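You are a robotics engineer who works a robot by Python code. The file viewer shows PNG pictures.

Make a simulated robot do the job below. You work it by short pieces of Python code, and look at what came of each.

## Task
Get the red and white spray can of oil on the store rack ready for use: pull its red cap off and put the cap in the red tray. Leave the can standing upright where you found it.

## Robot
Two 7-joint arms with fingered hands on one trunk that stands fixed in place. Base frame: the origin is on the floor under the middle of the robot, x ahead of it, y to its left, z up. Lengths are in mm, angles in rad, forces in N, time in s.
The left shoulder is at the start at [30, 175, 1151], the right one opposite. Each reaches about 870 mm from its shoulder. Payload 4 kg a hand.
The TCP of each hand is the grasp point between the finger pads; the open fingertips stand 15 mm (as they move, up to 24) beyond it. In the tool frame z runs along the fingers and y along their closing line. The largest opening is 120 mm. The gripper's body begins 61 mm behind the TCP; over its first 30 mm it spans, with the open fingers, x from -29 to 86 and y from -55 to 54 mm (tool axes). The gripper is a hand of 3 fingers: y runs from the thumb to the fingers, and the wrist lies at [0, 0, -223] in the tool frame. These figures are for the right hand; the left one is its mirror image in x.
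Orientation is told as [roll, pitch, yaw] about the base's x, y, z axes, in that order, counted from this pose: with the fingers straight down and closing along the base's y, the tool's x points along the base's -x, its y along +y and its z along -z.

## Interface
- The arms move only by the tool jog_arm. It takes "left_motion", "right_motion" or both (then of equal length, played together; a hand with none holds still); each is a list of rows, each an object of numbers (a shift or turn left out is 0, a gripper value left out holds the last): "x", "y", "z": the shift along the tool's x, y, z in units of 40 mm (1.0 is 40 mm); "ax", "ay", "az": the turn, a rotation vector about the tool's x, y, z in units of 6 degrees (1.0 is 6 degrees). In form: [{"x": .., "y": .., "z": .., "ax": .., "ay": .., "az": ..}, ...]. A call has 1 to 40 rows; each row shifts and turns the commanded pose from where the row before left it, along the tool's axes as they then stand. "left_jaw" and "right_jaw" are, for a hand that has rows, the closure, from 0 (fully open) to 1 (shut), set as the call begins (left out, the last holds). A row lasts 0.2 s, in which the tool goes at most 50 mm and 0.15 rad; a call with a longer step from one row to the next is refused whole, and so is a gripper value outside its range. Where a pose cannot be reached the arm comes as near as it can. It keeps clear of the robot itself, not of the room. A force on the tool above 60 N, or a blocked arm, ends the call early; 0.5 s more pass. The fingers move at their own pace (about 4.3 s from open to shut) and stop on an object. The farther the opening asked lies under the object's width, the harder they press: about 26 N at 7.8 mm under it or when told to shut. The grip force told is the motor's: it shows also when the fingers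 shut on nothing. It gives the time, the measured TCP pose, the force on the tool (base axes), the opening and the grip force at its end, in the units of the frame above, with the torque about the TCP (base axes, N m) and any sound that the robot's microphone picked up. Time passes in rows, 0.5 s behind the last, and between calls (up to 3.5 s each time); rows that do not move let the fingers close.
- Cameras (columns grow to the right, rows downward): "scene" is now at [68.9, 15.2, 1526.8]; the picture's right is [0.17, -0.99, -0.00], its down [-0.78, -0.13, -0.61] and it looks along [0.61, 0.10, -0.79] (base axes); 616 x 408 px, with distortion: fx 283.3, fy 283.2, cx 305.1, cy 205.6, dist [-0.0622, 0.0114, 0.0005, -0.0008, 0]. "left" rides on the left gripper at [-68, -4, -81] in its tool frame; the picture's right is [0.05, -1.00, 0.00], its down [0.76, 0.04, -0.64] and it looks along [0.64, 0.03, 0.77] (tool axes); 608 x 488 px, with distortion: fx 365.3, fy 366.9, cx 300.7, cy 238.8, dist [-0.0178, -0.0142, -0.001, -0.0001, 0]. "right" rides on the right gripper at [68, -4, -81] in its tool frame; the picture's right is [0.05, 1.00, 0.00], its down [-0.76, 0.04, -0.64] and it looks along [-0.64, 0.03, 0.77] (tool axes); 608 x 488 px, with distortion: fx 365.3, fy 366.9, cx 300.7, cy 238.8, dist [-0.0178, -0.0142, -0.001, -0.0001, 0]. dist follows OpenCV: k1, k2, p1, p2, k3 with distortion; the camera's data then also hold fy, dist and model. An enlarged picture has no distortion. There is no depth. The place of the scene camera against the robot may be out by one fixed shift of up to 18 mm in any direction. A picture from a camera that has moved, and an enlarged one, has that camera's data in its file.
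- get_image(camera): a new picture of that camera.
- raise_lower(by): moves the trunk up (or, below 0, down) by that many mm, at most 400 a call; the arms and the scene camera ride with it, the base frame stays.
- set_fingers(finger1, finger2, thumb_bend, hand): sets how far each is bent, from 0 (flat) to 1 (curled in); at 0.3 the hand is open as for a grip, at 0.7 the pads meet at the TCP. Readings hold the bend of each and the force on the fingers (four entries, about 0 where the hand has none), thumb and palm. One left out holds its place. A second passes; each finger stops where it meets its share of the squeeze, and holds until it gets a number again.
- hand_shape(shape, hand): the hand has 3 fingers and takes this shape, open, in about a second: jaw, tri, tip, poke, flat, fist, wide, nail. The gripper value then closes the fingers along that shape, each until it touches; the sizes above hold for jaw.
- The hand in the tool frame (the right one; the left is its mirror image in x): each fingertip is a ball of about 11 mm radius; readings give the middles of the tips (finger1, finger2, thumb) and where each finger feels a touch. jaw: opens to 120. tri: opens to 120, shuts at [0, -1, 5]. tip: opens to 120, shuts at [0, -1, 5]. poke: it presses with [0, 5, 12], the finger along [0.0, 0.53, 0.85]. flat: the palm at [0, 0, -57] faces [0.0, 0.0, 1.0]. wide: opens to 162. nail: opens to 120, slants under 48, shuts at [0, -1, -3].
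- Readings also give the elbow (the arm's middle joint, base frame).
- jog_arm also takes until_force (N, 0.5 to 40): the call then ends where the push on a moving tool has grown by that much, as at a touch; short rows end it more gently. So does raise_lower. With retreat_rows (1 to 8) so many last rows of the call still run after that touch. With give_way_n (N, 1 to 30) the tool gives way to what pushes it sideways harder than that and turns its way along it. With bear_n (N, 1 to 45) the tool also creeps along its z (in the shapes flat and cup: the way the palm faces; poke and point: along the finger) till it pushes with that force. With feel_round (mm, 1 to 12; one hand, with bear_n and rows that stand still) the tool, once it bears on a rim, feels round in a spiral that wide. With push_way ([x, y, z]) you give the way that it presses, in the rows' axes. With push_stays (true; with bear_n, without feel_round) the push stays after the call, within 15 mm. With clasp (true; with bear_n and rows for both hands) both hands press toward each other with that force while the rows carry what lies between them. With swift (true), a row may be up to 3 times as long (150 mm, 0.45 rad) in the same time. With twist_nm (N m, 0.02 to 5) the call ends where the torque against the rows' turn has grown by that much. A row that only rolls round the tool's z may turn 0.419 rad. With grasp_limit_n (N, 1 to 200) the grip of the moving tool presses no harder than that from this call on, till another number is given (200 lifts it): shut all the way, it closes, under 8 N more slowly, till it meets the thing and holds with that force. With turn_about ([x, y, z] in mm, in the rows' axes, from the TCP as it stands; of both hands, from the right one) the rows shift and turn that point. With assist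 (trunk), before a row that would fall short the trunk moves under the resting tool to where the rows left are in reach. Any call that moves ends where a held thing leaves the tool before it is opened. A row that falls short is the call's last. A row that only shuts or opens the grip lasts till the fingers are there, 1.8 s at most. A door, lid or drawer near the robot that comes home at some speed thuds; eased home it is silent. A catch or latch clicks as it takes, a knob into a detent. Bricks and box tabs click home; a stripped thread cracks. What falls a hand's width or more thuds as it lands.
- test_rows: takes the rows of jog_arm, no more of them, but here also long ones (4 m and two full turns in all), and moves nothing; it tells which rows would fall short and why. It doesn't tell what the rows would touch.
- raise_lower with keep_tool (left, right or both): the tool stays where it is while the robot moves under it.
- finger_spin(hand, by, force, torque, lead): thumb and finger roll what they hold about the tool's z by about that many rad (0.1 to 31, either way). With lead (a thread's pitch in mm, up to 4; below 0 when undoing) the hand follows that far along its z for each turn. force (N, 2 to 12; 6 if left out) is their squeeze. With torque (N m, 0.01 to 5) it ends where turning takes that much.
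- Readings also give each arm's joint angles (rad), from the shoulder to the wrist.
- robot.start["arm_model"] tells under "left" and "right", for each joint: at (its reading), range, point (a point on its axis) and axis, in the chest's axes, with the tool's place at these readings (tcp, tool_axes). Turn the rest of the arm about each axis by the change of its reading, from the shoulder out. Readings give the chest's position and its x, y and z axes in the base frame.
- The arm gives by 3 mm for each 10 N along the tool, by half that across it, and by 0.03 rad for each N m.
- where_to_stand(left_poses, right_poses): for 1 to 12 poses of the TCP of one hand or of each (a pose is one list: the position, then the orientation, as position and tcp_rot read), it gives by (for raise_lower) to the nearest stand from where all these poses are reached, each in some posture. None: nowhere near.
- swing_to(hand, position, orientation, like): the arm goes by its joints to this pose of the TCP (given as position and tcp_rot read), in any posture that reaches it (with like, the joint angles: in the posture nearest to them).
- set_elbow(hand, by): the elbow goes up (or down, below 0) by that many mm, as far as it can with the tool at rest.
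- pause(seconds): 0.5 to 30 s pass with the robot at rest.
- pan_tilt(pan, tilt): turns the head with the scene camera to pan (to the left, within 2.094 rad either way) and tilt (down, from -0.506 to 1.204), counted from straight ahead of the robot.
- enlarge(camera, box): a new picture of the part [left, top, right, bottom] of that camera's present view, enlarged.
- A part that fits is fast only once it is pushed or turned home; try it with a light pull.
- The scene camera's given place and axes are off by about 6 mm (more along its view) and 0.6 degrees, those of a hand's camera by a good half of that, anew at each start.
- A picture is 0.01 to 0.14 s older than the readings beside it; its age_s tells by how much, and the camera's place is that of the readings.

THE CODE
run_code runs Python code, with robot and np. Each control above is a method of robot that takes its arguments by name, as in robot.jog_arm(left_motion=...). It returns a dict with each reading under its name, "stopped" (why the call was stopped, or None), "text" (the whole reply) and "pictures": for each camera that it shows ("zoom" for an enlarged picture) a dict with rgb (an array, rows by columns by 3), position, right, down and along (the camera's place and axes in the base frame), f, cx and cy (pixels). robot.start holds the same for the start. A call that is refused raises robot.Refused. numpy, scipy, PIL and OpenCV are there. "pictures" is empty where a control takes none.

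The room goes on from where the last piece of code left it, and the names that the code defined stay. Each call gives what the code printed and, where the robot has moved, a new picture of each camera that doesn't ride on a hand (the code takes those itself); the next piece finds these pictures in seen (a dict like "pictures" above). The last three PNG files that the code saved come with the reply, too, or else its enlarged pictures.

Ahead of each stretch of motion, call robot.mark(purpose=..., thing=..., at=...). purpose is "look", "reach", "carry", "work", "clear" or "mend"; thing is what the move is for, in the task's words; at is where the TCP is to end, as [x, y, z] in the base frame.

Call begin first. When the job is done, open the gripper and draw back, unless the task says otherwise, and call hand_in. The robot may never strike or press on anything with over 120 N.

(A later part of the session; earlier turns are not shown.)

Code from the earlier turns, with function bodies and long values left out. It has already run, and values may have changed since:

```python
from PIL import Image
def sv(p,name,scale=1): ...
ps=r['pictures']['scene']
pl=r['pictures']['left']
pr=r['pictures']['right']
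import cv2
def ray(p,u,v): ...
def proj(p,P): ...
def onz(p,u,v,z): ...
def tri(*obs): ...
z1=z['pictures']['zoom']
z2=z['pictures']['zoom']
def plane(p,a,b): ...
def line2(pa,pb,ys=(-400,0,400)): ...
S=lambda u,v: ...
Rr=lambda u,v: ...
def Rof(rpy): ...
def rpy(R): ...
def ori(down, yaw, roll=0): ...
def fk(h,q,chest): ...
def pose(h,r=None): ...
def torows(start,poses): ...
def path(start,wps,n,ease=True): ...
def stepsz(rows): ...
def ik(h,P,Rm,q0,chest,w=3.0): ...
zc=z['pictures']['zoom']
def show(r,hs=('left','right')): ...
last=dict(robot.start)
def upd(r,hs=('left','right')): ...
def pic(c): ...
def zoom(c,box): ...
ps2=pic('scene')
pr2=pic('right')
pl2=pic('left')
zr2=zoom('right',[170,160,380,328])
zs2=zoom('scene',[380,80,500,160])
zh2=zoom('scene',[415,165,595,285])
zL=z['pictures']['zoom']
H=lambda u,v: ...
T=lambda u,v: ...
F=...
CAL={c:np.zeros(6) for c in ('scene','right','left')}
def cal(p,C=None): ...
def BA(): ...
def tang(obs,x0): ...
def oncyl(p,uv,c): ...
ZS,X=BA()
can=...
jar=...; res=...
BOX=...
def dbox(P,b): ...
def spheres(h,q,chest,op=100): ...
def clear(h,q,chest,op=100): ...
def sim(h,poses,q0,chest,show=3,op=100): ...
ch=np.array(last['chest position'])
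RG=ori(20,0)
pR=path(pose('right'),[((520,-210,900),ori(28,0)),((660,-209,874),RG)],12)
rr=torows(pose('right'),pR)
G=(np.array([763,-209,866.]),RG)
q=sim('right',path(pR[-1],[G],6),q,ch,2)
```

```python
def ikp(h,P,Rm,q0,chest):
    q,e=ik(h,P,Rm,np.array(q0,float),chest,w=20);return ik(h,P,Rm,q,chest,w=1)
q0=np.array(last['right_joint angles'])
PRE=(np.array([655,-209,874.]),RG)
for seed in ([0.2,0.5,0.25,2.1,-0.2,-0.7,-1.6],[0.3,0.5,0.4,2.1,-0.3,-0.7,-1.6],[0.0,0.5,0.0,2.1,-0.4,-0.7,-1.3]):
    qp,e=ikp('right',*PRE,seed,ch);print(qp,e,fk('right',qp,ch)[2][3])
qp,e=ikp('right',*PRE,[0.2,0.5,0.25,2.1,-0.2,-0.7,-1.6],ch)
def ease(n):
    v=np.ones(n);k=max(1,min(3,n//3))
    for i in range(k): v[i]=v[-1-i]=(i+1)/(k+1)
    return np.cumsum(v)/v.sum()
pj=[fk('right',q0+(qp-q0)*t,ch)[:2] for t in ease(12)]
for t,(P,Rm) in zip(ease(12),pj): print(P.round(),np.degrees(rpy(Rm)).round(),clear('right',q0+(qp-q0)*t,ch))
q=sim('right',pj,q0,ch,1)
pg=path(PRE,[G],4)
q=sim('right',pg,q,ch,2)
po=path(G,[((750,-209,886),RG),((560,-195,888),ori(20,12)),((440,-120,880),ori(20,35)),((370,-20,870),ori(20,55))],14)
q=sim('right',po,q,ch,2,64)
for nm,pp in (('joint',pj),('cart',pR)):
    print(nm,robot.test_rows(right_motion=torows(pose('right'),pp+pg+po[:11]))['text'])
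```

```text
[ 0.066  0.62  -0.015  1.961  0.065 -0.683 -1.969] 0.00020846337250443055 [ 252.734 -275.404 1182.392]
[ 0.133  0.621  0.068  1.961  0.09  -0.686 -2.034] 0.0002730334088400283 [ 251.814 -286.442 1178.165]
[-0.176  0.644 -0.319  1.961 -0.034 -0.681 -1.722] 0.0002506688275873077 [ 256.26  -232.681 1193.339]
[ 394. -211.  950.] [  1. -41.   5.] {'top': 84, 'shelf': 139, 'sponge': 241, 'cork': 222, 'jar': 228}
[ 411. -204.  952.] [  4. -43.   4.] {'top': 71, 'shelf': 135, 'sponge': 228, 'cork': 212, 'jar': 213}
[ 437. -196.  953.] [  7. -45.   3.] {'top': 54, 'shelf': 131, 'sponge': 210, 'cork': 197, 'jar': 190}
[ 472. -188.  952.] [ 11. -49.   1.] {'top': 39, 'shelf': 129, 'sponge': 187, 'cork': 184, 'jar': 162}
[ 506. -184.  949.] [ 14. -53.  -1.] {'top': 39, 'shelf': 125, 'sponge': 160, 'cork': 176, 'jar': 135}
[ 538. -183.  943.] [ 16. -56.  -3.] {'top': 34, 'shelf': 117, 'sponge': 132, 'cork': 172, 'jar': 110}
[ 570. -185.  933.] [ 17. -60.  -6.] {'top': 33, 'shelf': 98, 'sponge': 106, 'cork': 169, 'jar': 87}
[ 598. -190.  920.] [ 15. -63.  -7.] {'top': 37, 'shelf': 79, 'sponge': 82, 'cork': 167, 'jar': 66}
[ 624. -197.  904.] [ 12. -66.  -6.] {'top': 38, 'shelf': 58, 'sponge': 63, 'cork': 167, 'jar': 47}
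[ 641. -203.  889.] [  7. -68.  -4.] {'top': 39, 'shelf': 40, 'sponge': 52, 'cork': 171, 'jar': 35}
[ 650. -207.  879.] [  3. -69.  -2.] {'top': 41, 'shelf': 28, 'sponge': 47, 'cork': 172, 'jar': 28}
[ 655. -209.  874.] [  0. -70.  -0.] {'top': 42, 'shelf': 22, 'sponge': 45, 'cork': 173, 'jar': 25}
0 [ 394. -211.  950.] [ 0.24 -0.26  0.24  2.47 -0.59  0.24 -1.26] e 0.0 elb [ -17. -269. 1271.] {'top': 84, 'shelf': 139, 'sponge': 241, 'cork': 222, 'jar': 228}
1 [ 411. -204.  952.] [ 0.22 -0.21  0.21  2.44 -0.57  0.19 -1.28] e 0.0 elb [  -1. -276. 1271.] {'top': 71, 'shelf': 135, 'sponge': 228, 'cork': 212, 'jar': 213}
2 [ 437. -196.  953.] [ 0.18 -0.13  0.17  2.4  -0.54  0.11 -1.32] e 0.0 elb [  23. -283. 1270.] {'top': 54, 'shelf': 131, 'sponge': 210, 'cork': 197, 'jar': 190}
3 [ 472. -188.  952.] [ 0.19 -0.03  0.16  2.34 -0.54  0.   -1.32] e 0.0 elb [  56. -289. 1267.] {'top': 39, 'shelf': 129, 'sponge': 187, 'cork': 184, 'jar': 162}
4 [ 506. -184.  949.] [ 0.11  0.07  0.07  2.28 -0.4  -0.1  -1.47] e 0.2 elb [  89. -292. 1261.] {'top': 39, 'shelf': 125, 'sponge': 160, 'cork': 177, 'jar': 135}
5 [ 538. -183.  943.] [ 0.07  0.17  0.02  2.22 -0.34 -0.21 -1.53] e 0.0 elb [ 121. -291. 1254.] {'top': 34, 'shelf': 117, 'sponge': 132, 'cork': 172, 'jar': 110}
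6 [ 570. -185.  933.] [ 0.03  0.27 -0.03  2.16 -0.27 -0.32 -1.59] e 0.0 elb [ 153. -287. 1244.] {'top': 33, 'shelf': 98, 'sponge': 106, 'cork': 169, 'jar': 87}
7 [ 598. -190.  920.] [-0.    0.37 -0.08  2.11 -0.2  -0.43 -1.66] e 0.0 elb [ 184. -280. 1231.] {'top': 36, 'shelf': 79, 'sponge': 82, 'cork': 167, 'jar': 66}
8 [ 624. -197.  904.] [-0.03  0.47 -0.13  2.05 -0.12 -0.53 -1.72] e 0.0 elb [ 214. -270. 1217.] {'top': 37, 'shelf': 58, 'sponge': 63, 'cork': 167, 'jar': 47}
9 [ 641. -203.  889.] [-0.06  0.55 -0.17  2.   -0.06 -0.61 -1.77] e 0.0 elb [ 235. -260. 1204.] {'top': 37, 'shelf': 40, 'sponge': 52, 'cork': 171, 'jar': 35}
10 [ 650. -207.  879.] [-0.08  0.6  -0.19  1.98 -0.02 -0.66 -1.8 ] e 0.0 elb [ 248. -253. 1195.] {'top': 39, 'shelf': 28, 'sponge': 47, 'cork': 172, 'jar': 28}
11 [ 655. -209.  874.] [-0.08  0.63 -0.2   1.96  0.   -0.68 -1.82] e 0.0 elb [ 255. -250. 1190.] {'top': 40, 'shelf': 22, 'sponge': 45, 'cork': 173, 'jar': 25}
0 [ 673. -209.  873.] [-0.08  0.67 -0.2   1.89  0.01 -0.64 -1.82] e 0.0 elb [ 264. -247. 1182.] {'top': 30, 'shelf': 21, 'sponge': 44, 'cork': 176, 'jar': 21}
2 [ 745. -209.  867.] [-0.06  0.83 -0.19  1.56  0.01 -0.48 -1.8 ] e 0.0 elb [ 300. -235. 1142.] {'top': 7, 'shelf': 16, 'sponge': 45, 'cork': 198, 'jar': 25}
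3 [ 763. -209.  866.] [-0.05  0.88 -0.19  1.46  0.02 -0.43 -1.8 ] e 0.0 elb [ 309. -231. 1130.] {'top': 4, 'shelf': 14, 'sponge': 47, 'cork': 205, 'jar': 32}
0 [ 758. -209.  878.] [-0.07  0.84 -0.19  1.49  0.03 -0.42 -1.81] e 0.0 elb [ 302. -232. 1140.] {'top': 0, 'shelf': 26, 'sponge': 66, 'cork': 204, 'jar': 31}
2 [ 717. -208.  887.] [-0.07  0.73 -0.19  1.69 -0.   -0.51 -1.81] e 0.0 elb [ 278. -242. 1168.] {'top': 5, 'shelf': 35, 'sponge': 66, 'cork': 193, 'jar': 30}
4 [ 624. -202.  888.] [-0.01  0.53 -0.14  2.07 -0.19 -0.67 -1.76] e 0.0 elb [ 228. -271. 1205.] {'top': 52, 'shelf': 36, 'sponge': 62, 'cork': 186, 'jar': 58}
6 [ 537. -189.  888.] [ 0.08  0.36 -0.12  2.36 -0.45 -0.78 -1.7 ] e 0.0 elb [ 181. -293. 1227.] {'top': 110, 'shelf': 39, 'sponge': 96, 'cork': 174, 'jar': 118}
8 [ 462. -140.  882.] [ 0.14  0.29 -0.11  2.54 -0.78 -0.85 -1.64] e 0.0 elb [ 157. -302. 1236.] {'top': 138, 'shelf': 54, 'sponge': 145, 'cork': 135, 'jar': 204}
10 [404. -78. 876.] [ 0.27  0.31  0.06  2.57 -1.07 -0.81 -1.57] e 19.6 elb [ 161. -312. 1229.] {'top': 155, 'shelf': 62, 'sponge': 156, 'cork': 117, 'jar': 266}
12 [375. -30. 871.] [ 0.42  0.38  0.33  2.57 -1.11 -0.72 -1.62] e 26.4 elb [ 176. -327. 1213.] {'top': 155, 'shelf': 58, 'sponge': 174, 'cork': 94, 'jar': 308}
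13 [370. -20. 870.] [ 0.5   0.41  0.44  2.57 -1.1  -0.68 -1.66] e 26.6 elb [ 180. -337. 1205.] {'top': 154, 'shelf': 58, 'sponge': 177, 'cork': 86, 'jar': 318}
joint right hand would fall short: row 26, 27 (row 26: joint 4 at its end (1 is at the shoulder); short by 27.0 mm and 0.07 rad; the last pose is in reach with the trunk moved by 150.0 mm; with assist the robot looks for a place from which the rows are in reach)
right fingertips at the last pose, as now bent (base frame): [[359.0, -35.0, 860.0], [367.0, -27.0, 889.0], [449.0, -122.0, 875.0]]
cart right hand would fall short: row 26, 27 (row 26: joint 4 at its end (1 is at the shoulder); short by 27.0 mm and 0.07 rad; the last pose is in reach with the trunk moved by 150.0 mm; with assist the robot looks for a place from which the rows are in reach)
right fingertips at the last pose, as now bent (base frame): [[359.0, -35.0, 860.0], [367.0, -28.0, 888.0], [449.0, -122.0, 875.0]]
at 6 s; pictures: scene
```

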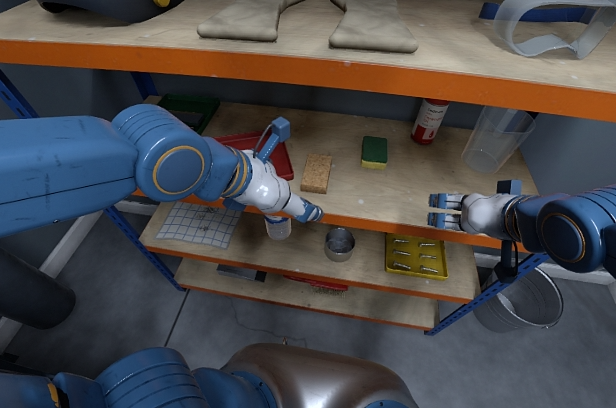

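```python
BOX['post']=([440,-510,0],[495,-452,1800])
def spheres(h,q,chest,op=100):
    P,Rm,pts=fk(h,q,chest);s=1 if h=='right' else -1;o=op/2+11;out=[]
    for t in np.linspace(0,1,10): out.append([*(pts[1]+(pts[3]-pts[1])*t),62]);out.append([*(pts[4]+(pts[5]-pts[4])*t),52-6*t])
    loc=[(15,o,8,13),(-15,o,8,13),(0,-o,6,13),(15,o,-20,15),(-15,o,-20,15),(0,-o,-20,15),(15,50,-50,16),(-15,50,-50,16),(0,-50,-50,16),(0,28,-82,31),(0,-28,-82,31),(0,0,-120,38),(0,0,-165,44),(s*70,12,-95,21),(s*70,-16,-95,21),(-s*42,0,-103,17)]
    for x,y,zz,r in loc: out.append([*(P+Rm@[x,y,zz]),r])
    return np.array(out)
RG=ori(16,0)
PRE=(np.array([650,-209,884.]),RG);G=(np.array([765,-209,870.]),RG)
for seed in ([0.5,0.6,0.6,2.0,0.2,-0.8,-2.3],[0.7,0.7,0.8,2.0,0.2,-0.8,-2.5]):
    qp,e=ikp('right',*PRE,seed,ch);print(qp,e,fk('right',qp,ch)[2][3])
    for t in np.linspace(0,1,9):
        qq=q0+(qp-q0)*t;P,Rm,pts=fk('right',qq,ch);print(P.round(),np.degrees(rpy(Rm)).round(),clear('right',qq,ch))
    pg=path(PRE,[G],4)
    q=sim('right',pg,qp,ch,2)
    po=path(G,[((750,-209,888),RG),((570,-200,892),ori(16,6)),((465,-125,892),ori(16,35)),((395,-55,892),ori(16,60))],14)
    q=sim('right',po,q,ch,2,64)
```

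```text
[ 0.514  0.686  0.539  2.     0.14  -0.803 -2.348] 1.0780319387731108e-05 [ 244.017 -350.197 1142.402]
[ 385. -215.  950.] [ -0. -40.   5.] {'top': 90, 'shelf': 143, 'sponge': 249, 'cork': 228, 'post': 169, 'jar': 237}
[ 425. -192.  950.] [  3. -44.   8.] {'top': 63, 'shelf': 132, 'sponge': 220, 'cork': 199, 'post': 182, 'jar': 202}
[ 464. -174.  951.] [  6. -50.  10.] {'top': 44, 'shelf': 127, 'sponge': 194, 'cork': 174, 'post': 199, 'jar': 173}
[ 503. -161.  950.] [  7. -55.  10.] {'top': 40, 'shelf': 127, 'sponge': 164, 'cork': 159, 'post': 208, 'jar': 148}
[ 539. -156.  947.] [  9. -61.   9.] {'top': 42, 'shelf': 113, 'sponge': 135, 'cork': 152, 'post': 197, 'jar': 125}
[ 574. -159.  940.] [  9. -66.   7.] {'top': 51, 'shelf': 95, 'sponge': 107, 'cork': 150, 'post': 183, 'jar': 103}
[ 605. -169.  928.] [  8. -70.   4.] {'top': 51, 'shelf': 75, 'sponge': 82, 'cork': 151, 'post': 165, 'jar': 79}
[ 631. -186.  910.] [  6. -73.   1.] {'top': 52, 'shelf': 52, 'sponge': 63, 'cork': 159, 'post': 145, 'jar': 54}
[ 650. -209.  884.] [ -0. -74.   0.] {'top': 55, 'shelf': 24, 'sponge': 52, 'cork': 175, 'post': 126, 'jar': 27}
0 [ 669. -209.  882.] [ 0.49  0.73  0.53  1.92  0.15 -0.77 -2.37] e 0.0 elb [ 254. -347. 1133.] {'top': 46, 'shelf': 22, 'sponge': 50, 'cork': 176, 'post': 120, 'jar': 22}
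2 [ 746. -209.  872.] [ 0.4   0.89  0.48  1.58  0.19 -0.61 -2.44] e 0.0 elb [ 294. -325. 1094.] {'top': 23, 'shelf': 13, 'sponge': 47, 'cork': 198, 'post': 108, 'jar': 26}
3 [ 765. -209.  870.] [ 0.37  0.94  0.46  1.48  0.21 -0.56 -2.46] e 0.0 elb [ 304. -317. 1083.] {'top': 20, 'shelf': 10, 'sponge': 49, 'cork': 205, 'post': 109, 'jar': 32}
0 [ 758. -209.  881.] [ 0.37  0.9   0.46  1.52  0.22 -0.56 -2.46] e 0.0 elb [ 298. -319. 1094.] {'top': 15, 'shelf': 22, 'sponge': 66, 'cork': 205, 'post': 110, 'jar': 30}
2 [ 708. -208.  890.] [ 0.44  0.78  0.5   1.76  0.18 -0.66 -2.41] e 0.0 elb [ 270. -336. 1123.] {'top': 26, 'shelf': 31, 'sponge': 69, 'cork': 191, 'post': 113, 'jar': 33}
4 [ 606. -203.  892.] [ 0.59  0.59  0.58  2.16  0.04 -0.81 -2.28] e 0.0 elb [ 215. -360. 1163.] {'top': 79, 'shelf': 32, 'sponge': 67, 'cork': 186, 'post': 143, 'jar': 67}
6 [ 532. -185.  892.] [ 0.75  0.46  0.65  2.41 -0.2  -0.83 -2.14] e 0.0 elb [ 173. -370. 1185.] {'top': 122, 'shelf': 37, 'sponge': 101, 'cork': 171, 'post': 177, 'jar': 127}
8 [ 476. -135.  892.] [ 0.94  0.43  0.76  2.5  -0.67 -0.69 -1.94] e 0.0 elb [ 146. -384. 1188.] {'top': 130, 'shelf': 59, 'sponge': 136, 'cork': 130, 'post': 191, 'jar': 198}
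10 [427. -90. 892.] [ 1.05  0.44  0.87  2.53 -1.1  -0.6  -1.71] e 0.0 elb [ 136. -395. 1182.] {'top': 144, 'shelf': 80, 'sponge': 157, 'cork': 125, 'post': 196, 'jar': 255}
12 [400. -61. 892.] [ 1.05  0.47  0.91  2.52 -1.37 -0.56 -1.54] e 0.0 elb [ 140. -401. 1175.] {'top': 152, 'shelf': 80, 'sponge': 178, 'cork': 124, 'post': 193, 'jar': 285}
13 [395. -55. 892.] [ 1.05  0.48  0.91  2.52 -1.42 -0.55 -1.5 ] e 0.0 elb [ 142. -401. 1173.] {'top': 153, 'shelf': 81, 'sponge': 182, 'cork': 120, 'post': 192, 'jar': 292}
[ 0.672  0.765  0.752  2.     0.191 -0.827 -2.538] 7.449928941548376e-06 [ 241.102 -379.225 1114.642]
[ 385. -215.  950.] [ -0. -40.   5.] {'top': 90, 'shelf': 143, 'sponge': 249, 'cork': 228, 'post': 169, 'jar': 237}
[ 426. -188.  948.] [  2. -44.  10.] {'top': 64, 'shelf': 129, 'sponge': 218, 'cork': 195, 'post': 187, 'jar': 203}
[ 465. -165.  946.] [  4. -49.  14.] {'top': 47, 'shelf': 122, 'sponge': 191, 'cork': 165, 'post': 208, 'jar': 176}
[ 503. -149.  944.] [  5. -55.  15.] {'top': 46, 'shelf': 120, 'sponge': 162, 'cork': 146, 'post': 212, 'jar': 155}
[ 540. -141.  941.] [  6. -61.  15.] {'top': 47, 'shelf': 107, 'sponge': 131, 'cork': 137, 'post': 199, 'jar': 136}
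[ 575. -143.  936.] [  6. -67.  13.] {'top': 55, 'shelf': 90, 'sponge': 103, 'cork': 135, 'post': 179, 'jar': 115}
[ 606. -156.  926.] [  5. -71.   9.] {'top': 55, 'shelf': 71, 'sponge': 79, 'cork': 139, 'post': 156, 'jar': 90}
[ 632. -179.  909.] [  4. -74.   5.] {'top': 57, 'shelf': 50, 'sponge': 60, 'cork': 152, 'post': 133, 'jar': 60}
[ 650. -209.  884.] [  0. -74.  -0.] {'top': 64, 'shelf': 24, 'sponge': 52, 'cork': 175, 'post': 112, 'jar': 27}
0 [ 669. -209.  882.] [ 0.64  0.8   0.74  1.92  0.2  -0.79 -2.56] e 0.0 elb [ 251. -375. 1106.] {'top': 57, 'shelf': 22, 'sponge': 50, 'cork': 176, 'post': 105, 'jar': 22}
2 [ 746. -209.  872.] [ 0.52  0.95  0.67  1.58  0.24 -0.63 -2.65] e 0.0 elb [ 292. -349. 1070.] {'top': 37, 'shelf': 13, 'sponge': 47, 'cork': 198, 'post': 92, 'jar': 26}
3 [ 765. -209.  870.] [ 0.48  1.    0.65  1.48  0.26 -0.59 -2.67] e 0.0 elb [ 302. -339. 1061.] {'top': 35, 'shelf': 10, 'sponge': 49, 'cork': 205, 'post': 93, 'jar': 32}
0 [ 758. -209.  881.] [ 0.49  0.96  0.66  1.52  0.28 -0.59 -2.67] e 0.0 elb [ 296. -341. 1072.] {'top': 29, 'shelf': 22, 'sponge': 66, 'cork': 205, 'post': 94, 'jar': 30}
2 [ 708. -208.  890.] [ 0.57  0.85  0.71  1.76  0.24 -0.69 -2.61] e 0.0 elb [ 268. -362. 1098.] {'top': 37, 'shelf': 31, 'sponge': 69, 'cork': 191, 'post': 97, 'jar': 33}
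4 [ 606. -203.  892.] [ 0.77  0.67  0.81  2.16  0.11 -0.82 -2.47] e 0.0 elb [ 211. -391. 1135.] {'top': 86, 'shelf': 32, 'sponge': 67, 'cork': 186, 'post': 131, 'jar': 67}
6 [ 532. -185.  892.] [ 0.97  0.57  0.91  2.41 -0.1  -0.8  -2.36] e 0.0 elb [ 166. -406. 1154.] {'top': 122, 'shelf': 37, 'sponge': 101, 'cork': 171, 'post': 168, 'jar': 127}
8 [ 476. -135.  892.] [ 1.2   0.6   1.09  2.5  -0.46 -0.57 -2.27] e 0.0 elb [ 133. -432. 1141.] {'top': 130, 'shelf': 59, 'sponge': 136, 'cork': 130, 'post': 184, 'jar': 198}
10 [427. -90. 892.] [ 1.35  0.75  1.27  2.53 -0.7  -0.3  -2.23] e 0.0 elb [ 116. -464. 1099.] {'top': 144, 'shelf': 80, 'sponge': 157, 'cork': 125, 'post': 188, 'jar': 255}
12 [400. -61. 892.] [ 1.36  0.89  1.35  2.52 -0.79 -0.11 -2.25] e 0.0 elb [ 119. -480. 1059.] {'top': 152, 'shelf': 80, 'sponge': 178, 'cork': 124, 'post': 184, 'jar': 285}
13 [395. -55. 892.] [ 1.36  0.92  1.36  2.52 -0.8  -0.07 -2.25] e 0.0 elb [ 122. -482. 1050.] {'top': 153, 'shelf': 81, 'sponge': 182, 'cork': 120, 'post': 182, 'jar': 292}
at 6 s; pictures: none, as the robot has not moved
```

```python
RG=ori(15,0)
PRE=(np.array([625,-209,898.]),RG)
qp,e=ikp('right',*PRE,[0.7,0.7,0.78,2.05,0.18,-0.8,-2.5],ch);print(qp,e)
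fl=lambda a:[float(x) for x in a]
robot.mark(purpose='reach',thing='spray can of oil',at=fl(PRE[0]))
upd(robot.swing_to(hand='right',position=fl(PRE[0]),orientation=fl(rpy(RG)),like=fl(qp)))
def pic(c):
    p=robot.get_image(camera=c)['pictures'][c];p['cam']=c;return p
def zoom(c,box):
    p=robot.enlarge(camera=c,box=[int(b) for b in box])['pictures']['zoom'];p['cam']=c;return p
def overlay(p,name,c=None,zs=(797,928,974),s=2,pts=(),gam=0.7):
    c=can if c is None else c
    im=cv2.resize(p['rgb'],None,fx=s,fy=s,interpolation=cv2.INTER_CUBIC);im=(255*(im/255.)**gam).astype(np.uint8)
    a=np.linspace(0,2*np.pi,40)
    for zz in zs:
        for u in proj(cal(p),np.c_[c[0]+c[2]*np.cos(a),c[1]+c[2]*np.sin(a),zz+0*a]):
            if abs(u).max()<3000: cv2.circle(im,(int((u[0]+.5)*s),int((u[1]+.5)*s)),1,(0,255,0),-1)
    for P in pts:
        u=proj(cal(p),np.array(P,float))[0];cv2.circle(im,(int((u[0]+.5)*s),int((u[1]+.5)*s)),3,(255,255,0),-1)
    Image.fromarray(im).save(name)
def tips(h):
    P,Rm=pose(h);return np.array([P+Rm@t for t in last[h+'_fingertips']])
pr3=pic('right');ps3=pic('scene');overlay(pr3,'right.png',pts=tips('right'));overlay(ps3,'scene.png',pts=list(tips('right'))+list(tips('left')))
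```

```text
[ 0.707  0.695  0.775  2.102  0.177 -0.868 -2.494] 1.150916909876162e-05
t 8.0 stopped None chest [0.9, -0.3, 952.5]
left [351.4, 96.6, 979.0] [0.001, -0.699, -0.611] F [0.5, 0.0, 0.5] T [0.02, -0.04, -0.02] w 102.4 g 0.2
   q [-0.616, -0.304, -0.253, 2.456, -0.415, 0.457, 1.536] elb [-19.4, 332.5, 1242.6] ff [0.1, 0.0, 0.1, 0.0, 0.1, 0.0]
right [625.9, -209.1, 897.8] [-0.011, -1.309, 0.013] F [-0.3, -0.1, -0.2] T [-0.03, 0.04, 0.02] w 101.7 g 0.1
   q [0.675, 0.674, 0.735, 2.098, 0.169, -0.857, -2.461] elb [225.6, -375.4, 1134.9] ff [0.0, 0.0, 0.1, 0.0, 0.1, 0.0]
at 8 s; pictures: scene, right.png, scene.png
```

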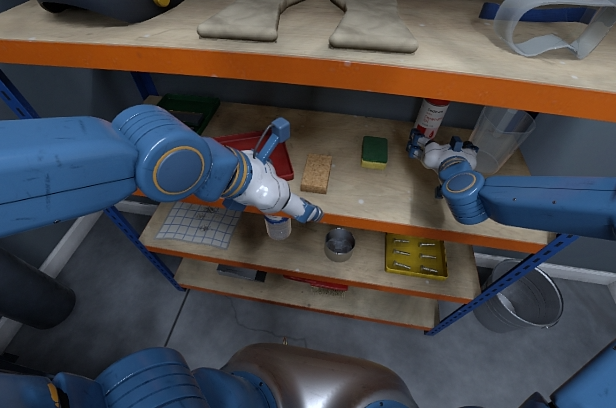

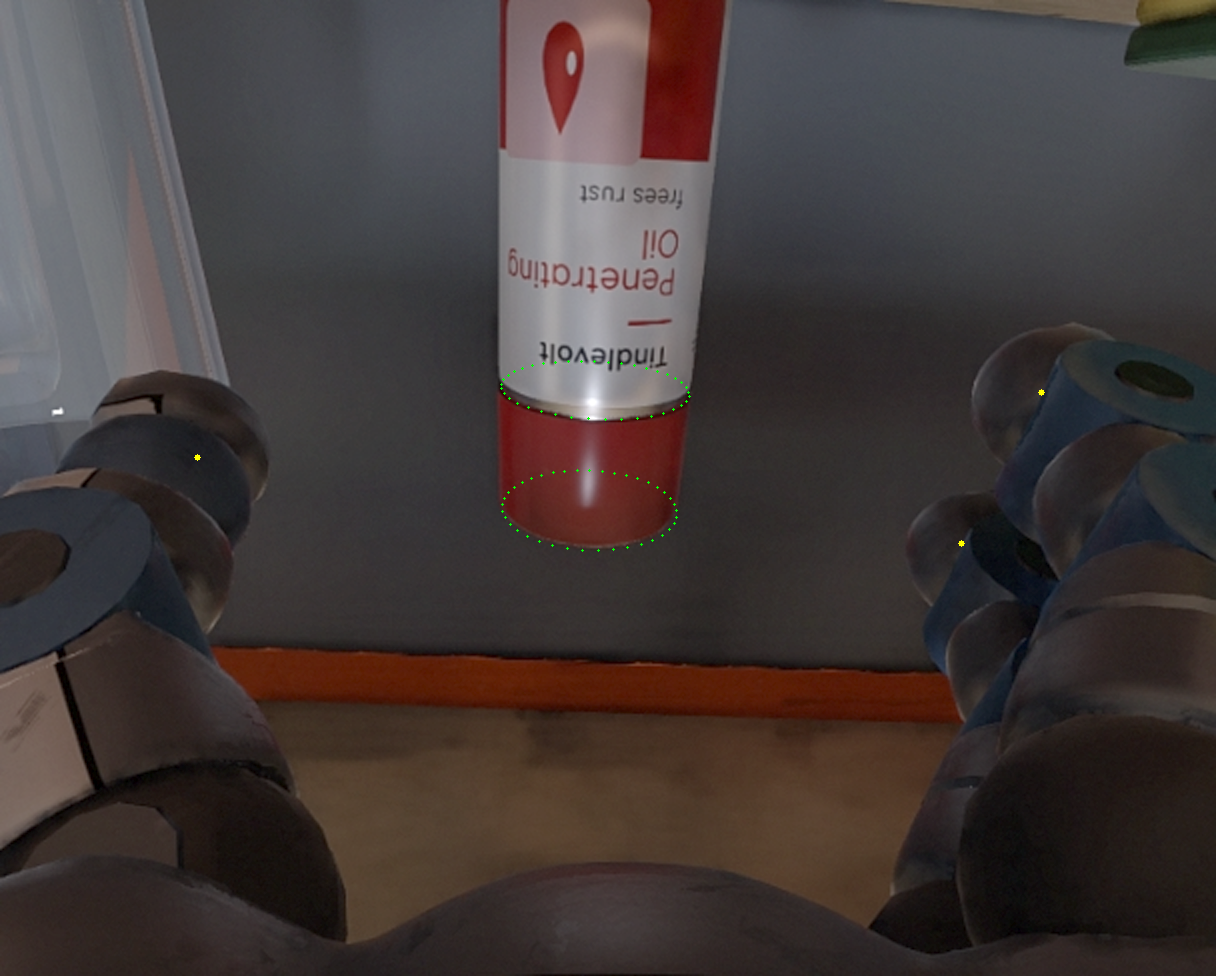

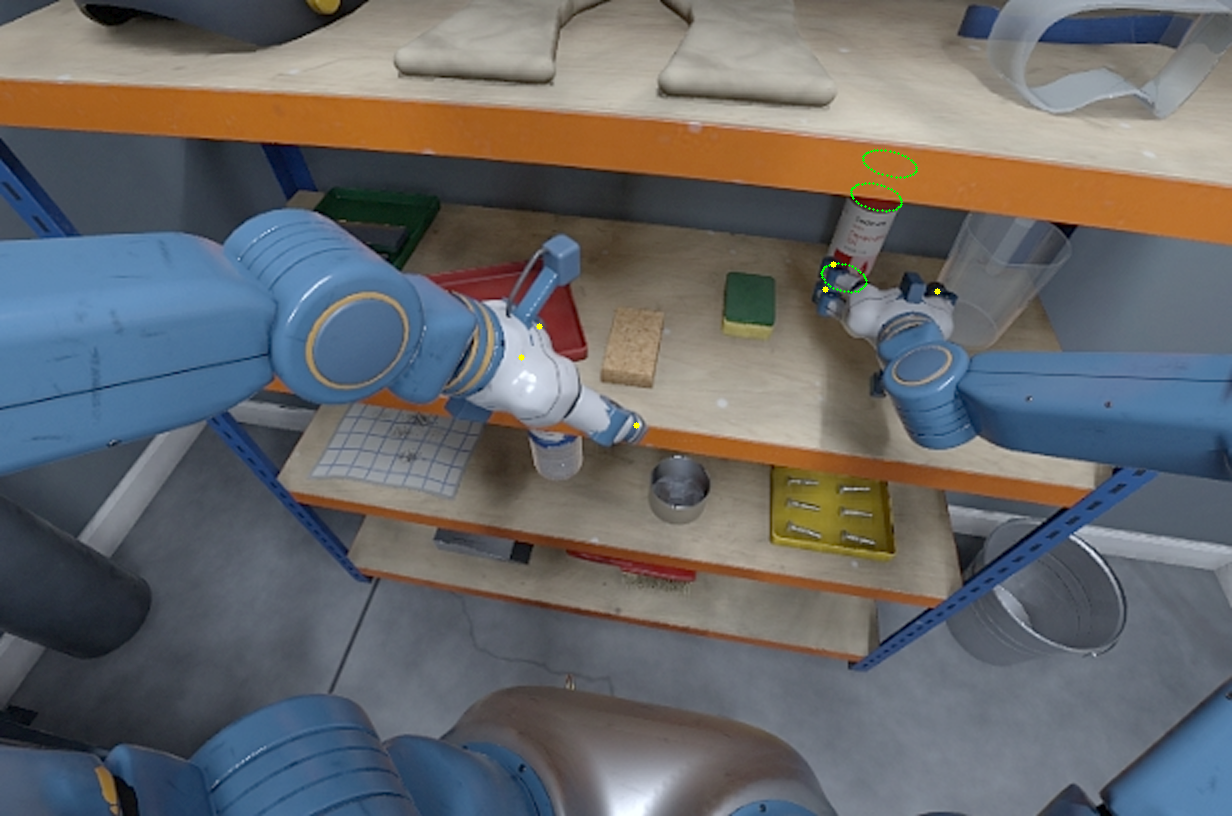

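```python
print(tri((cal(pr3),*H(572,63)),(cal(zc),270,218),(cal(zr2),*H(561,241))))
def go(h,wps,n,pad=0,**kw):
    st=pose(h);rows=torows(st,path(st,wps,n))+[dict(x=0.0)]*pad
    print('step',stepsz(rows))
    return upd(robot.jog_arm(**{h+'_motion':rows},**kw),(h,))
G=(np.array([767,-209,876.]),RG)
robot.mark(purpose='reach',thing='spray can of oil',at=fl(G[0]))
go('right',[G],7,right_jaw=0.25)
print(last['right_fingertips'],clear('right',last['right_joint angles'],np.array(last['chest position']),90))
pr4=pic('right');overlay(pr4,'right.png',pts=tips('right'));overlay(zoom('scene',[370,70,550,190]),'scene.png',pts=tips('right'))
```

```text
(array([ 741.169, -219.817,  832.84 ]), [0.1, 0.5, 0.6])
step (np.float64(28.6), np.float64(0.001))
t 9.9 stopped None chest [0.9, -0.0, 950.6]
right [766.8, -207.9, 875.9] [-0.009, -1.309, 0.01] F [-0.3, -0.7, 0.2] T [0.0, 0.0, 0.01] w 90.3 g 0.2
   q [0.457, 0.974, 0.62, 1.477, 0.236, -0.581, -2.618] elb [300.4, -335.0, 1063.6] ff [0.1, 0.0, 0.0, 0.1, 0.2, 0.1]
  + right joints allow a turn about the tool's z of [6.283, -2.793]
[[14.7, 56.3, 4.7], [-15.3, 55.7, 5.8], [-0.5, -57.1, 4.4]] {'top': 31, 'shelf': 15, 'sponge': 55, 'cork': 205, 'post': 97, 'jar': 34}
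at 10 s; pictures: scene, right.png, scene.png
```

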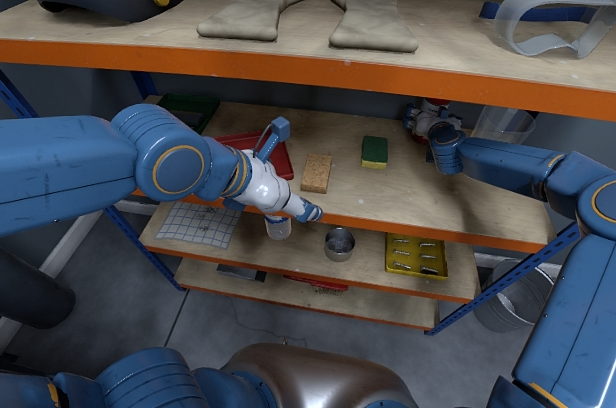

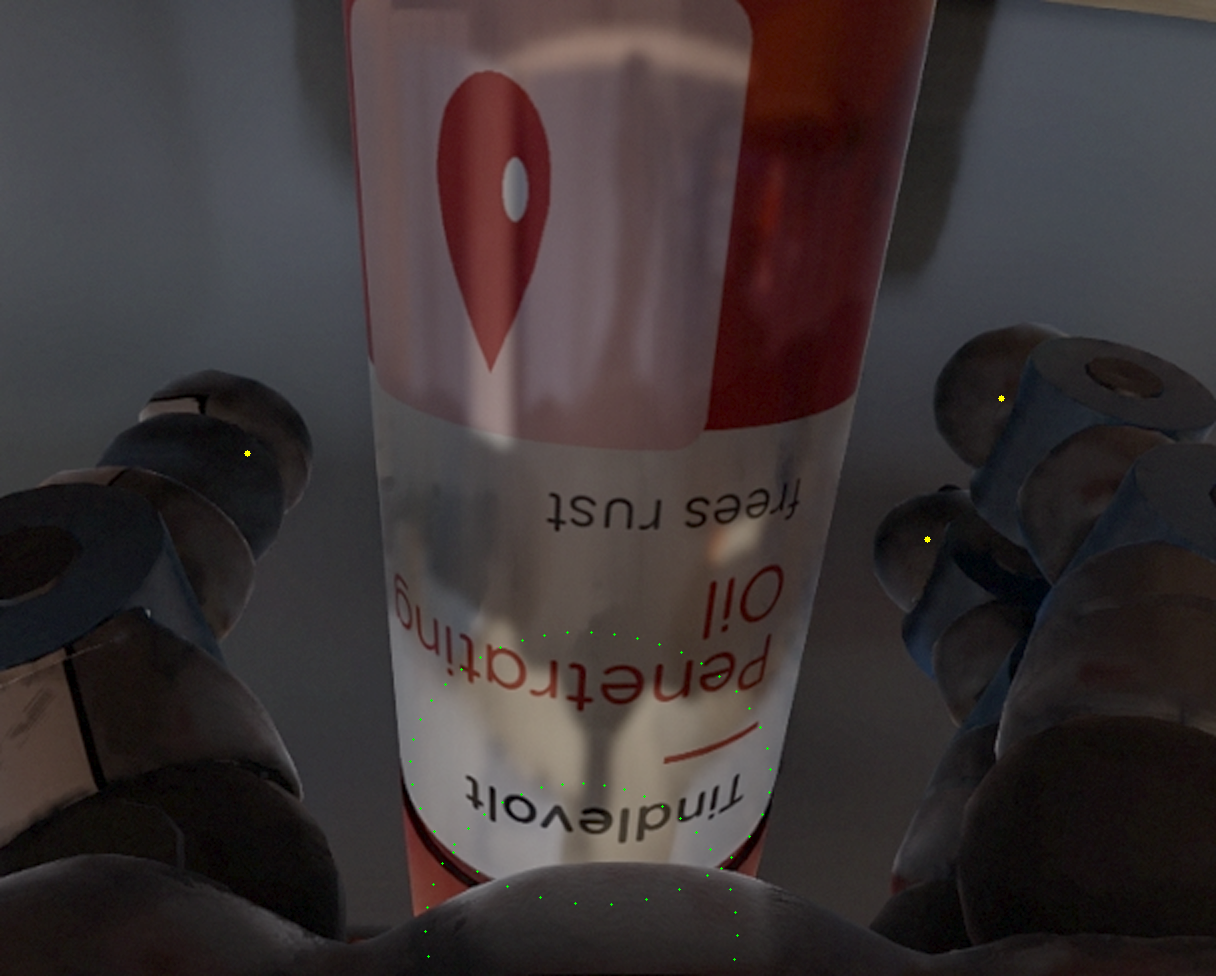

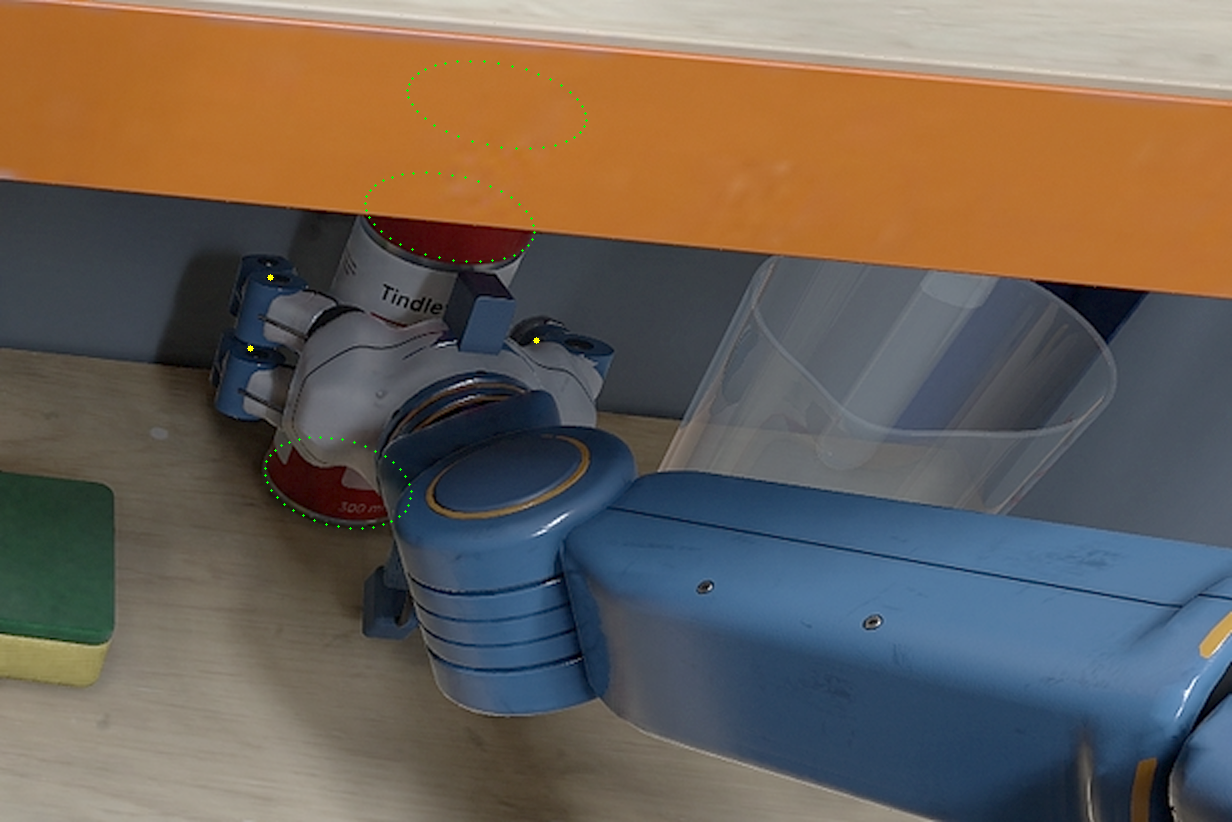

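```python
robot.mark(purpose='reach',thing='spray can of oil',at=fl(G[0]))
upd(robot.jog_arm(right_motion=[dict(x=0.0)],right_jaw=1.0),('right',))
print(last['right_fingertips'],last['right_bend'])
GR=pose('right')
pr5=pic('right');overlay(pr5,'right.png',pts=tips('right'))
```

```text
t 11.7 stopped None chest [1.1, -0.1, 950.6]
right [765.6, -209.4, 874.6] [-0.009, -1.309, 0.01] F [-0.3, -0.6, -0.3] T [0.02, 0.01, 0.01] w 59.5 g 26.0
   q [0.459, 0.974, 0.62, 1.477, 0.236, -0.581, -2.618] elb [301.8, -332.7, 1063.5] ff [11.7, 11.3, 0.0, 0.0, 24.1, 0.0]
  + left_mean force [-0.14, -0.04, 0.05]
  + right_mean force [0.16, 0.0, 0.07]
  + right_touch [[15.3, 33.4, 4.2], [-15.9, 32.8, 1.1], [0.3, -32.1, 3.0]]
  + right joints allow a turn about the tool's z of [6.283, -2.793]
[[15.7, 40.7, 4.7], [-15.3, 40.1, 3.6], [0.5, -41.0, 2.3]] [0.5, 0.5, 0.5]
at 12 s; pictures: scene, right.png
```

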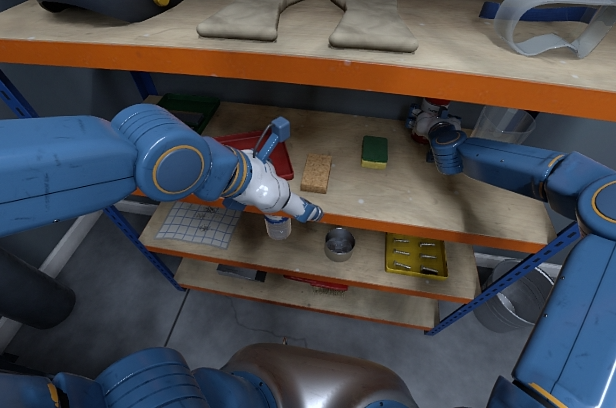

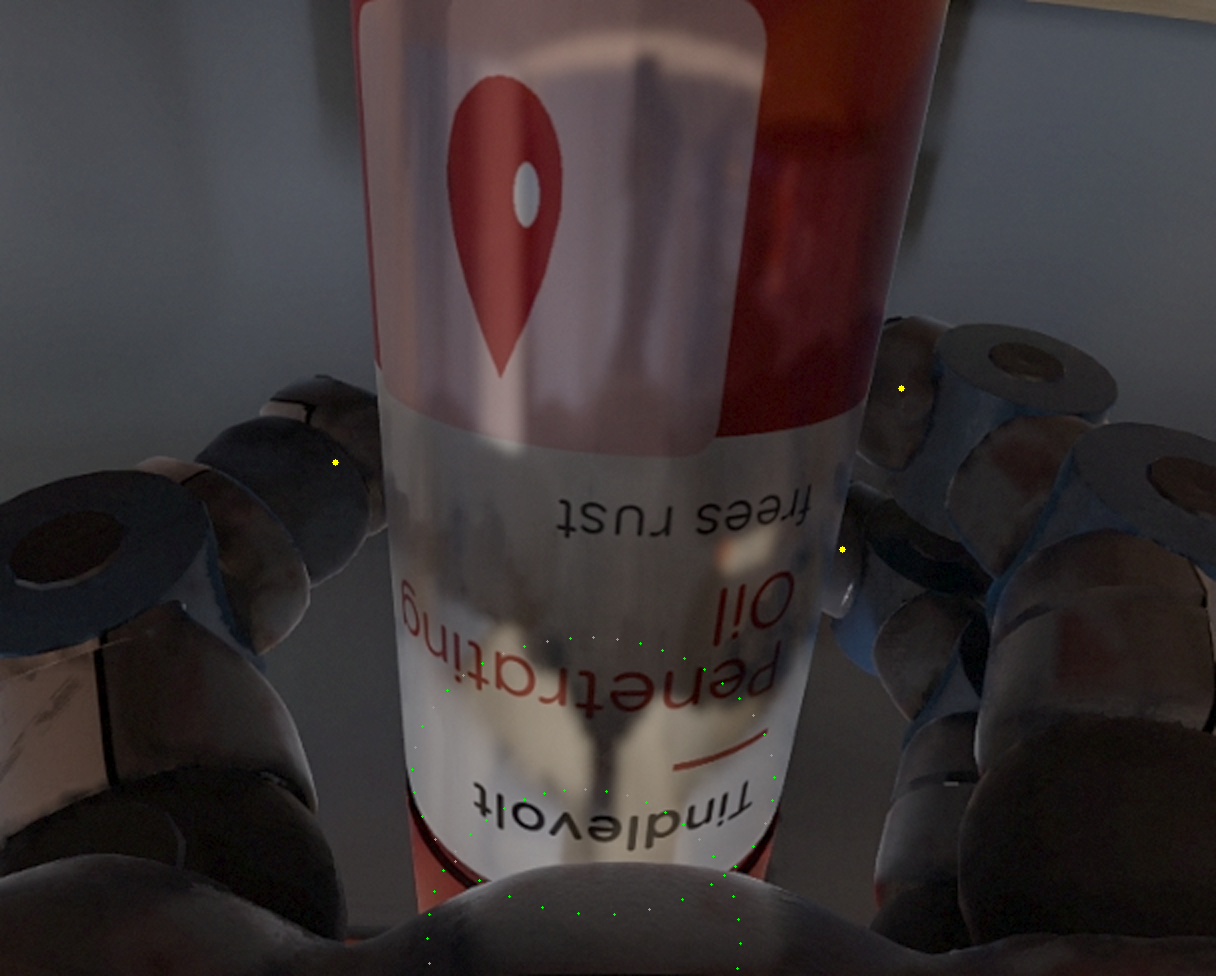

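```python
ch=np.array(last['chest position'])
tray=np.array([onz(cal(ps),*H(*q),814) for q in [(440,373),(568,352),(590,443),(446,470)]]);print(tray,tray.mean(0))
HOLD=(np.array([402,-55,895.]),ori(15,52))
wo=[((760,-209,888),RG),((715,-209,894),RG),((575,-200,895),ori(15,5)),((470,-125,895),ori(15,30)),HOLD]
po=path(pose('right'),wo,15)
q=sim('right',po,last['right_joint angles'],ch,2,62)
rr=torows(pose('right'),po);print(stepsz(rr));print(robot.test_rows(right_motion=rr)['text'])
LG=ori(45,-48);c=np.array([402,-55,976.])
pl_=path(pose('left'),[(c-70*LG[:,2],LG),(c,LG)],8);pp=path(pl_[-1],[(c+[0,0,60],LG)],3)
pt=path(pp[-1],[((395,60,1010),ori(45,-30)),((470,190,915),ori(45,-5)),((570,250,860),ori(45,5)),((578,253,830),ori(45,5))],14)
q=sim('left',pl_+pp+pt,last['left_joint angles'],ch,1,70)
print(robot.test_rows(left_motion=torows(pose('left'),pl_+pp+pt))['text'])
```

```text
[[636.815 400.974 814.   ]
 [719.833 200.817 814.   ]
 [539.983 128.618 814.   ]
 [457.278 326.856 814.   ]] [588.477 264.316 814.   ]
0 [ 762. -209.  885.] [ 0.46  0.95  0.62  1.5   0.26 -0.59 -2.62] e 0.0 elb [ 297. -336. 1074.] {'top': 26, 'shelf': 24, 'sponge': 68, 'cork': 207, 'post': 98, 'jar': 31}
2 [ 716. -209.  894.] [ 0.53  0.84  0.66  1.72  0.23 -0.68 -2.57] e 0.0 elb [ 272. -353. 1100.] {'top': 32, 'shelf': 32, 'sponge': 73, 'cork': 194, 'post': 100, 'jar': 31}
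4 [ 635. -206.  895.] [ 0.67  0.69  0.73  2.06  0.14 -0.82 -2.46] e 0.0 elb [ 228. -376. 1131.] {'top': 68, 'shelf': 33, 'sponge': 71, 'cork': 187, 'post': 123, 'jar': 53}
6 [ 562. -197.  895.] [ 0.82  0.57  0.8   2.33  0.   -0.87 -2.35] e 0.0 elb [ 187. -389. 1156.] {'top': 114, 'shelf': 33, 'sponge': 83, 'cork': 182, 'post': 157, 'jar': 100}
8 [ 503. -156.  895.] [ 0.99  0.52  0.91  2.49 -0.28 -0.77 -2.24] e 0.0 elb [ 155. -400. 1165.] {'top': 124, 'shelf': 50, 'sponge': 125, 'cork': 145, 'post': 184, 'jar': 166}
10 [ 453. -110.  895.] [ 1.14  0.53  1.03  2.56 -0.57 -0.63 -2.15] e 0.0 elb [ 136. -416. 1158.] {'top': 137, 'shelf': 70, 'sponge': 145, 'cork': 118, 'post': 198, 'jar': 233}
12 [416. -72. 895.] [ 1.24  0.64  1.17  2.57 -0.76 -0.44 -2.11] e 6.6 elb [ 131. -440. 1129.] {'top': 146, 'shelf': 83, 'sponge': 163, 'cork': 119, 'post': 195, 'jar': 270}
14 [402. -55. 895.] [ 1.26  0.71  1.22  2.57 -0.8  -0.35 -2.13] e 6.7 elb [ 133. -451. 1110.] {'top': 150, 'shelf': 83, 'sponge': 174, 'cork': 122, 'post': 192, 'jar': 287}
(np.float64(41.0), np.float64(0.14))
right hand would fall short: row 12 (row 12: joint 4 at its end (1 is at the shoulder); short by 22.0 mm and 0.07 rad; the last pose is in reach with the trunk moved by 100.0 mm; with assist the robot looks for a place from which the rows are in reach)
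right fingertips at the last pose, as now bent (base frame): [[371.0, -28.0, 882.0], [376.0, -23.0, 911.0], [437.0, -77.0, 896.0]]
0 [352.  84. 990.] [-0.65 -0.3  -0.25  2.43 -0.39  0.47  1.52] e 0.0 elb [ -15.  331. 1243.] {'top': 77, 'shelf': 179, 'sponge': 302, 'cork': 166, 'post': 496, 'jar': 475}
1 [ 353.   61. 1006.] [-0.71 -0.27 -0.24  2.39 -0.33  0.49  1.48] e 0.0 elb [  -7.  329. 1246.] {'top': 76, 'shelf': 192, 'sponge': 299, 'cork': 175, 'post': 475, 'jar': 461}
2 [ 357.   29. 1020.] [-0.78 -0.22 -0.25  2.33 -0.26  0.47  1.42] e 0.0 elb [   9.  321. 1251.] {'top': 66, 'shelf': 203, 'sponge': 293, 'cork': 182, 'post': 445, 'jar': 438}
3 [ 363.    1. 1025.] [-0.82 -0.16 -0.26  2.3  -0.2   0.44  1.37] e 0.0 elb [  25.  307. 1258.] {'top': 57, 'shelf': 205, 'sponge': 286, 'cork': 183, 'post': 419, 'jar': 412}
4 [ 370.  -21. 1025.] [-0.84 -0.09 -0.24  2.26 -0.19  0.41  1.38] e 0.0 elb [  40.  292. 1264.] {'top': 49, 'shelf': 204, 'sponge': 276, 'cork': 181, 'post': 396, 'jar': 389}
5 [ 383.  -40. 1008.] [-0.83  0.   -0.24  2.25 -0.17  0.33  1.37] e 0.0 elb [  61.  270. 1270.] {'top': 48, 'shelf': 185, 'sponge': 253, 'cork': 164, 'post': 374, 'jar': 363}
6 [396. -51. 988.] [-0.8   0.08 -0.23  2.25 -0.11  0.26  1.31] e 0.0 elb [  79.  252. 1273.] {'top': 36, 'shelf': 162, 'sponge': 230, 'cork': 144, 'post': 362, 'jar': 345}
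7 [402. -55. 976.] [-0.77  0.12 -0.21  2.25 -0.07  0.21  1.27] e 0.0 elb [  89.  244. 1273.] {'top': 30, 'shelf': 150, 'sponge': 217, 'cork': 133, 'post': 356, 'jar': 336}
8 [402. -55. 996.] [-0.79  0.09 -0.22  2.21 -0.11  0.28  1.31] e 0.0 elb [  82.  249. 1273.] {'top': 29, 'shelf': 170, 'sponge': 230, 'cork': 150, 'post': 356, 'jar': 339}
9 [ 402.  -55. 1016.] [-0.81  0.07 -0.22  2.16 -0.13  0.35  1.35] e 0.0 elb [  76.  254. 1273.] {'top': 29, 'shelf': 190, 'sponge': 243, 'cork': 168, 'post': 356, 'jar': 342}
10 [ 402.  -55. 1036.] [-0.82  0.05 -0.21  2.12 -0.14  0.42  1.37] e 0.0 elb [  71.  258. 1273.] {'top': 16, 'shelf': 210, 'sponge': 257, 'cork': 186, 'post': 356, 'jar': 347}
11 [ 400.  -44. 1035.] [-0.82  0.02 -0.22  2.14 -0.19  0.42  1.42] e 0.0 elb [  65.  265. 1271.] {'top': 20, 'shelf': 209, 'sponge': 259, 'cork': 182, 'post': 366, 'jar': 357}
12 [ 398.  -22. 1032.] [-0.8  -0.03 -0.22  2.19 -0.29  0.42  1.53] e 0.0 elb [  54.  277. 1269.] {'top': 26, 'shelf': 206, 'sponge': 263, 'cork': 177, 'post': 386, 'jar': 378}
13 [ 396.    9. 1025.] [-0.75 -0.09 -0.2   2.25 -0.41  0.41  1.67] e 0.0 elb [  39.  292. 1264.] {'top': 35, 'shelf': 201, 'sponge': 269, 'cork': 171, 'post': 414, 'jar': 396}
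14 [ 395.   47. 1014.] [-0.66 -0.16 -0.17  2.32 -0.56  0.4   1.82] e 0.0 elb [  21.  304. 1259.] {'top': 42, 'shelf': 191, 'sponge': 277, 'cork': 163, 'post': 449, 'jar': 418}
15 [ 398.   82. 1000.] [-0.56 -0.19 -0.15  2.38 -0.7   0.37  1.97] e 0.0 elb [   9.  308. 1257.] {'top': 41, 'shelf': 177, 'sponge': 284, 'cork': 152, 'post': 481, 'jar': 437}
16 [411. 116. 978.] [-0.43 -0.17 -0.12  2.41 -0.89  0.31  2.17] e 0.1 elb [  13.  302. 1260.] {'top': 31, 'shelf': 154, 'sponge': 271, 'cork': 139, 'post': 511, 'jar': 451}
17 [431. 147. 953.] [-0.32 -0.1  -0.12  2.42 -1.23  0.25  2.51] e 0.2 elb [  33.  293. 1264.] {'top': 23, 'shelf': 127, 'sponge': 251, 'cork': 115, 'post': 540, 'jar': 462}
18 [455. 174. 929.] [-0.27 -0.01 -0.17  2.39 -1.64  0.22  2.94] e 0.2 elb [  63.  287. 1265.] {'top': 34, 'shelf': 102, 'sponge': 236, 'cork': 84, 'post': 566, 'jar': 473}
19 [480. 199. 908.] [ 1.18  0.29  1.34  2.34 -1.81  0.52  3.  ] e 0.9 elb [ 102.  361. 1220.] {'top': 53, 'shelf': 82, 'sponge': 227, 'cork': 69, 'post': 587, 'jar': 484}
20 [516. 223. 893.] [ 1.05  0.45  1.21  2.24 -1.87  0.65  3.  ] e 0.0 elb [ 137.  387. 1187.] {'top': 58, 'shelf': 66, 'sponge': 223, 'cork': 75, 'post': 608, 'jar': 493}
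21 [552. 242. 877.] [ 0.96  0.57  1.12  2.11 -1.92  0.72  2.98] e 0.0 elb [ 168.  399. 1158.] {'top': 39, 'shelf': 50, 'sponge': 224, 'cork': 85, 'post': 626, 'jar': 502}
22 [570. 250. 860.] [ 0.93  0.64  1.07  2.06 -1.97  0.74  2.98] e 0.0 elb [ 184.  405. 1139.] {'top': 42, 'shelf': 33, 'sponge': 225, 'cork': 89, 'post': 634, 'jar': 505}
23 [576. 252. 841.] [ 0.92  0.7   1.04  2.04 -2.03  0.75  3.  ] e 0.0 elb [ 194.  410. 1124.] {'top': 53, 'shelf': 14, 'sponge': 224, 'cork': 87, 'post': 637, 'jar': 505}
24 [578. 253. 830.] [ 0.93  0.75  1.06  2.04 -2.07  0.78  3.  ] e 0.0 elb [ 199.  417. 1109.] {'top': 61, 'shelf': 3, 'sponge': 224, 'cork': 83, 'post': 638, 'jar': 506}
every row is in reach
left fingertips at the last pose, as now bent (base frame): [[586.0, 315.0, 837.0], [565.0, 313.0, 816.0], [586.0, 191.0, 827.0]]
at 12 s; pictures: scene
```

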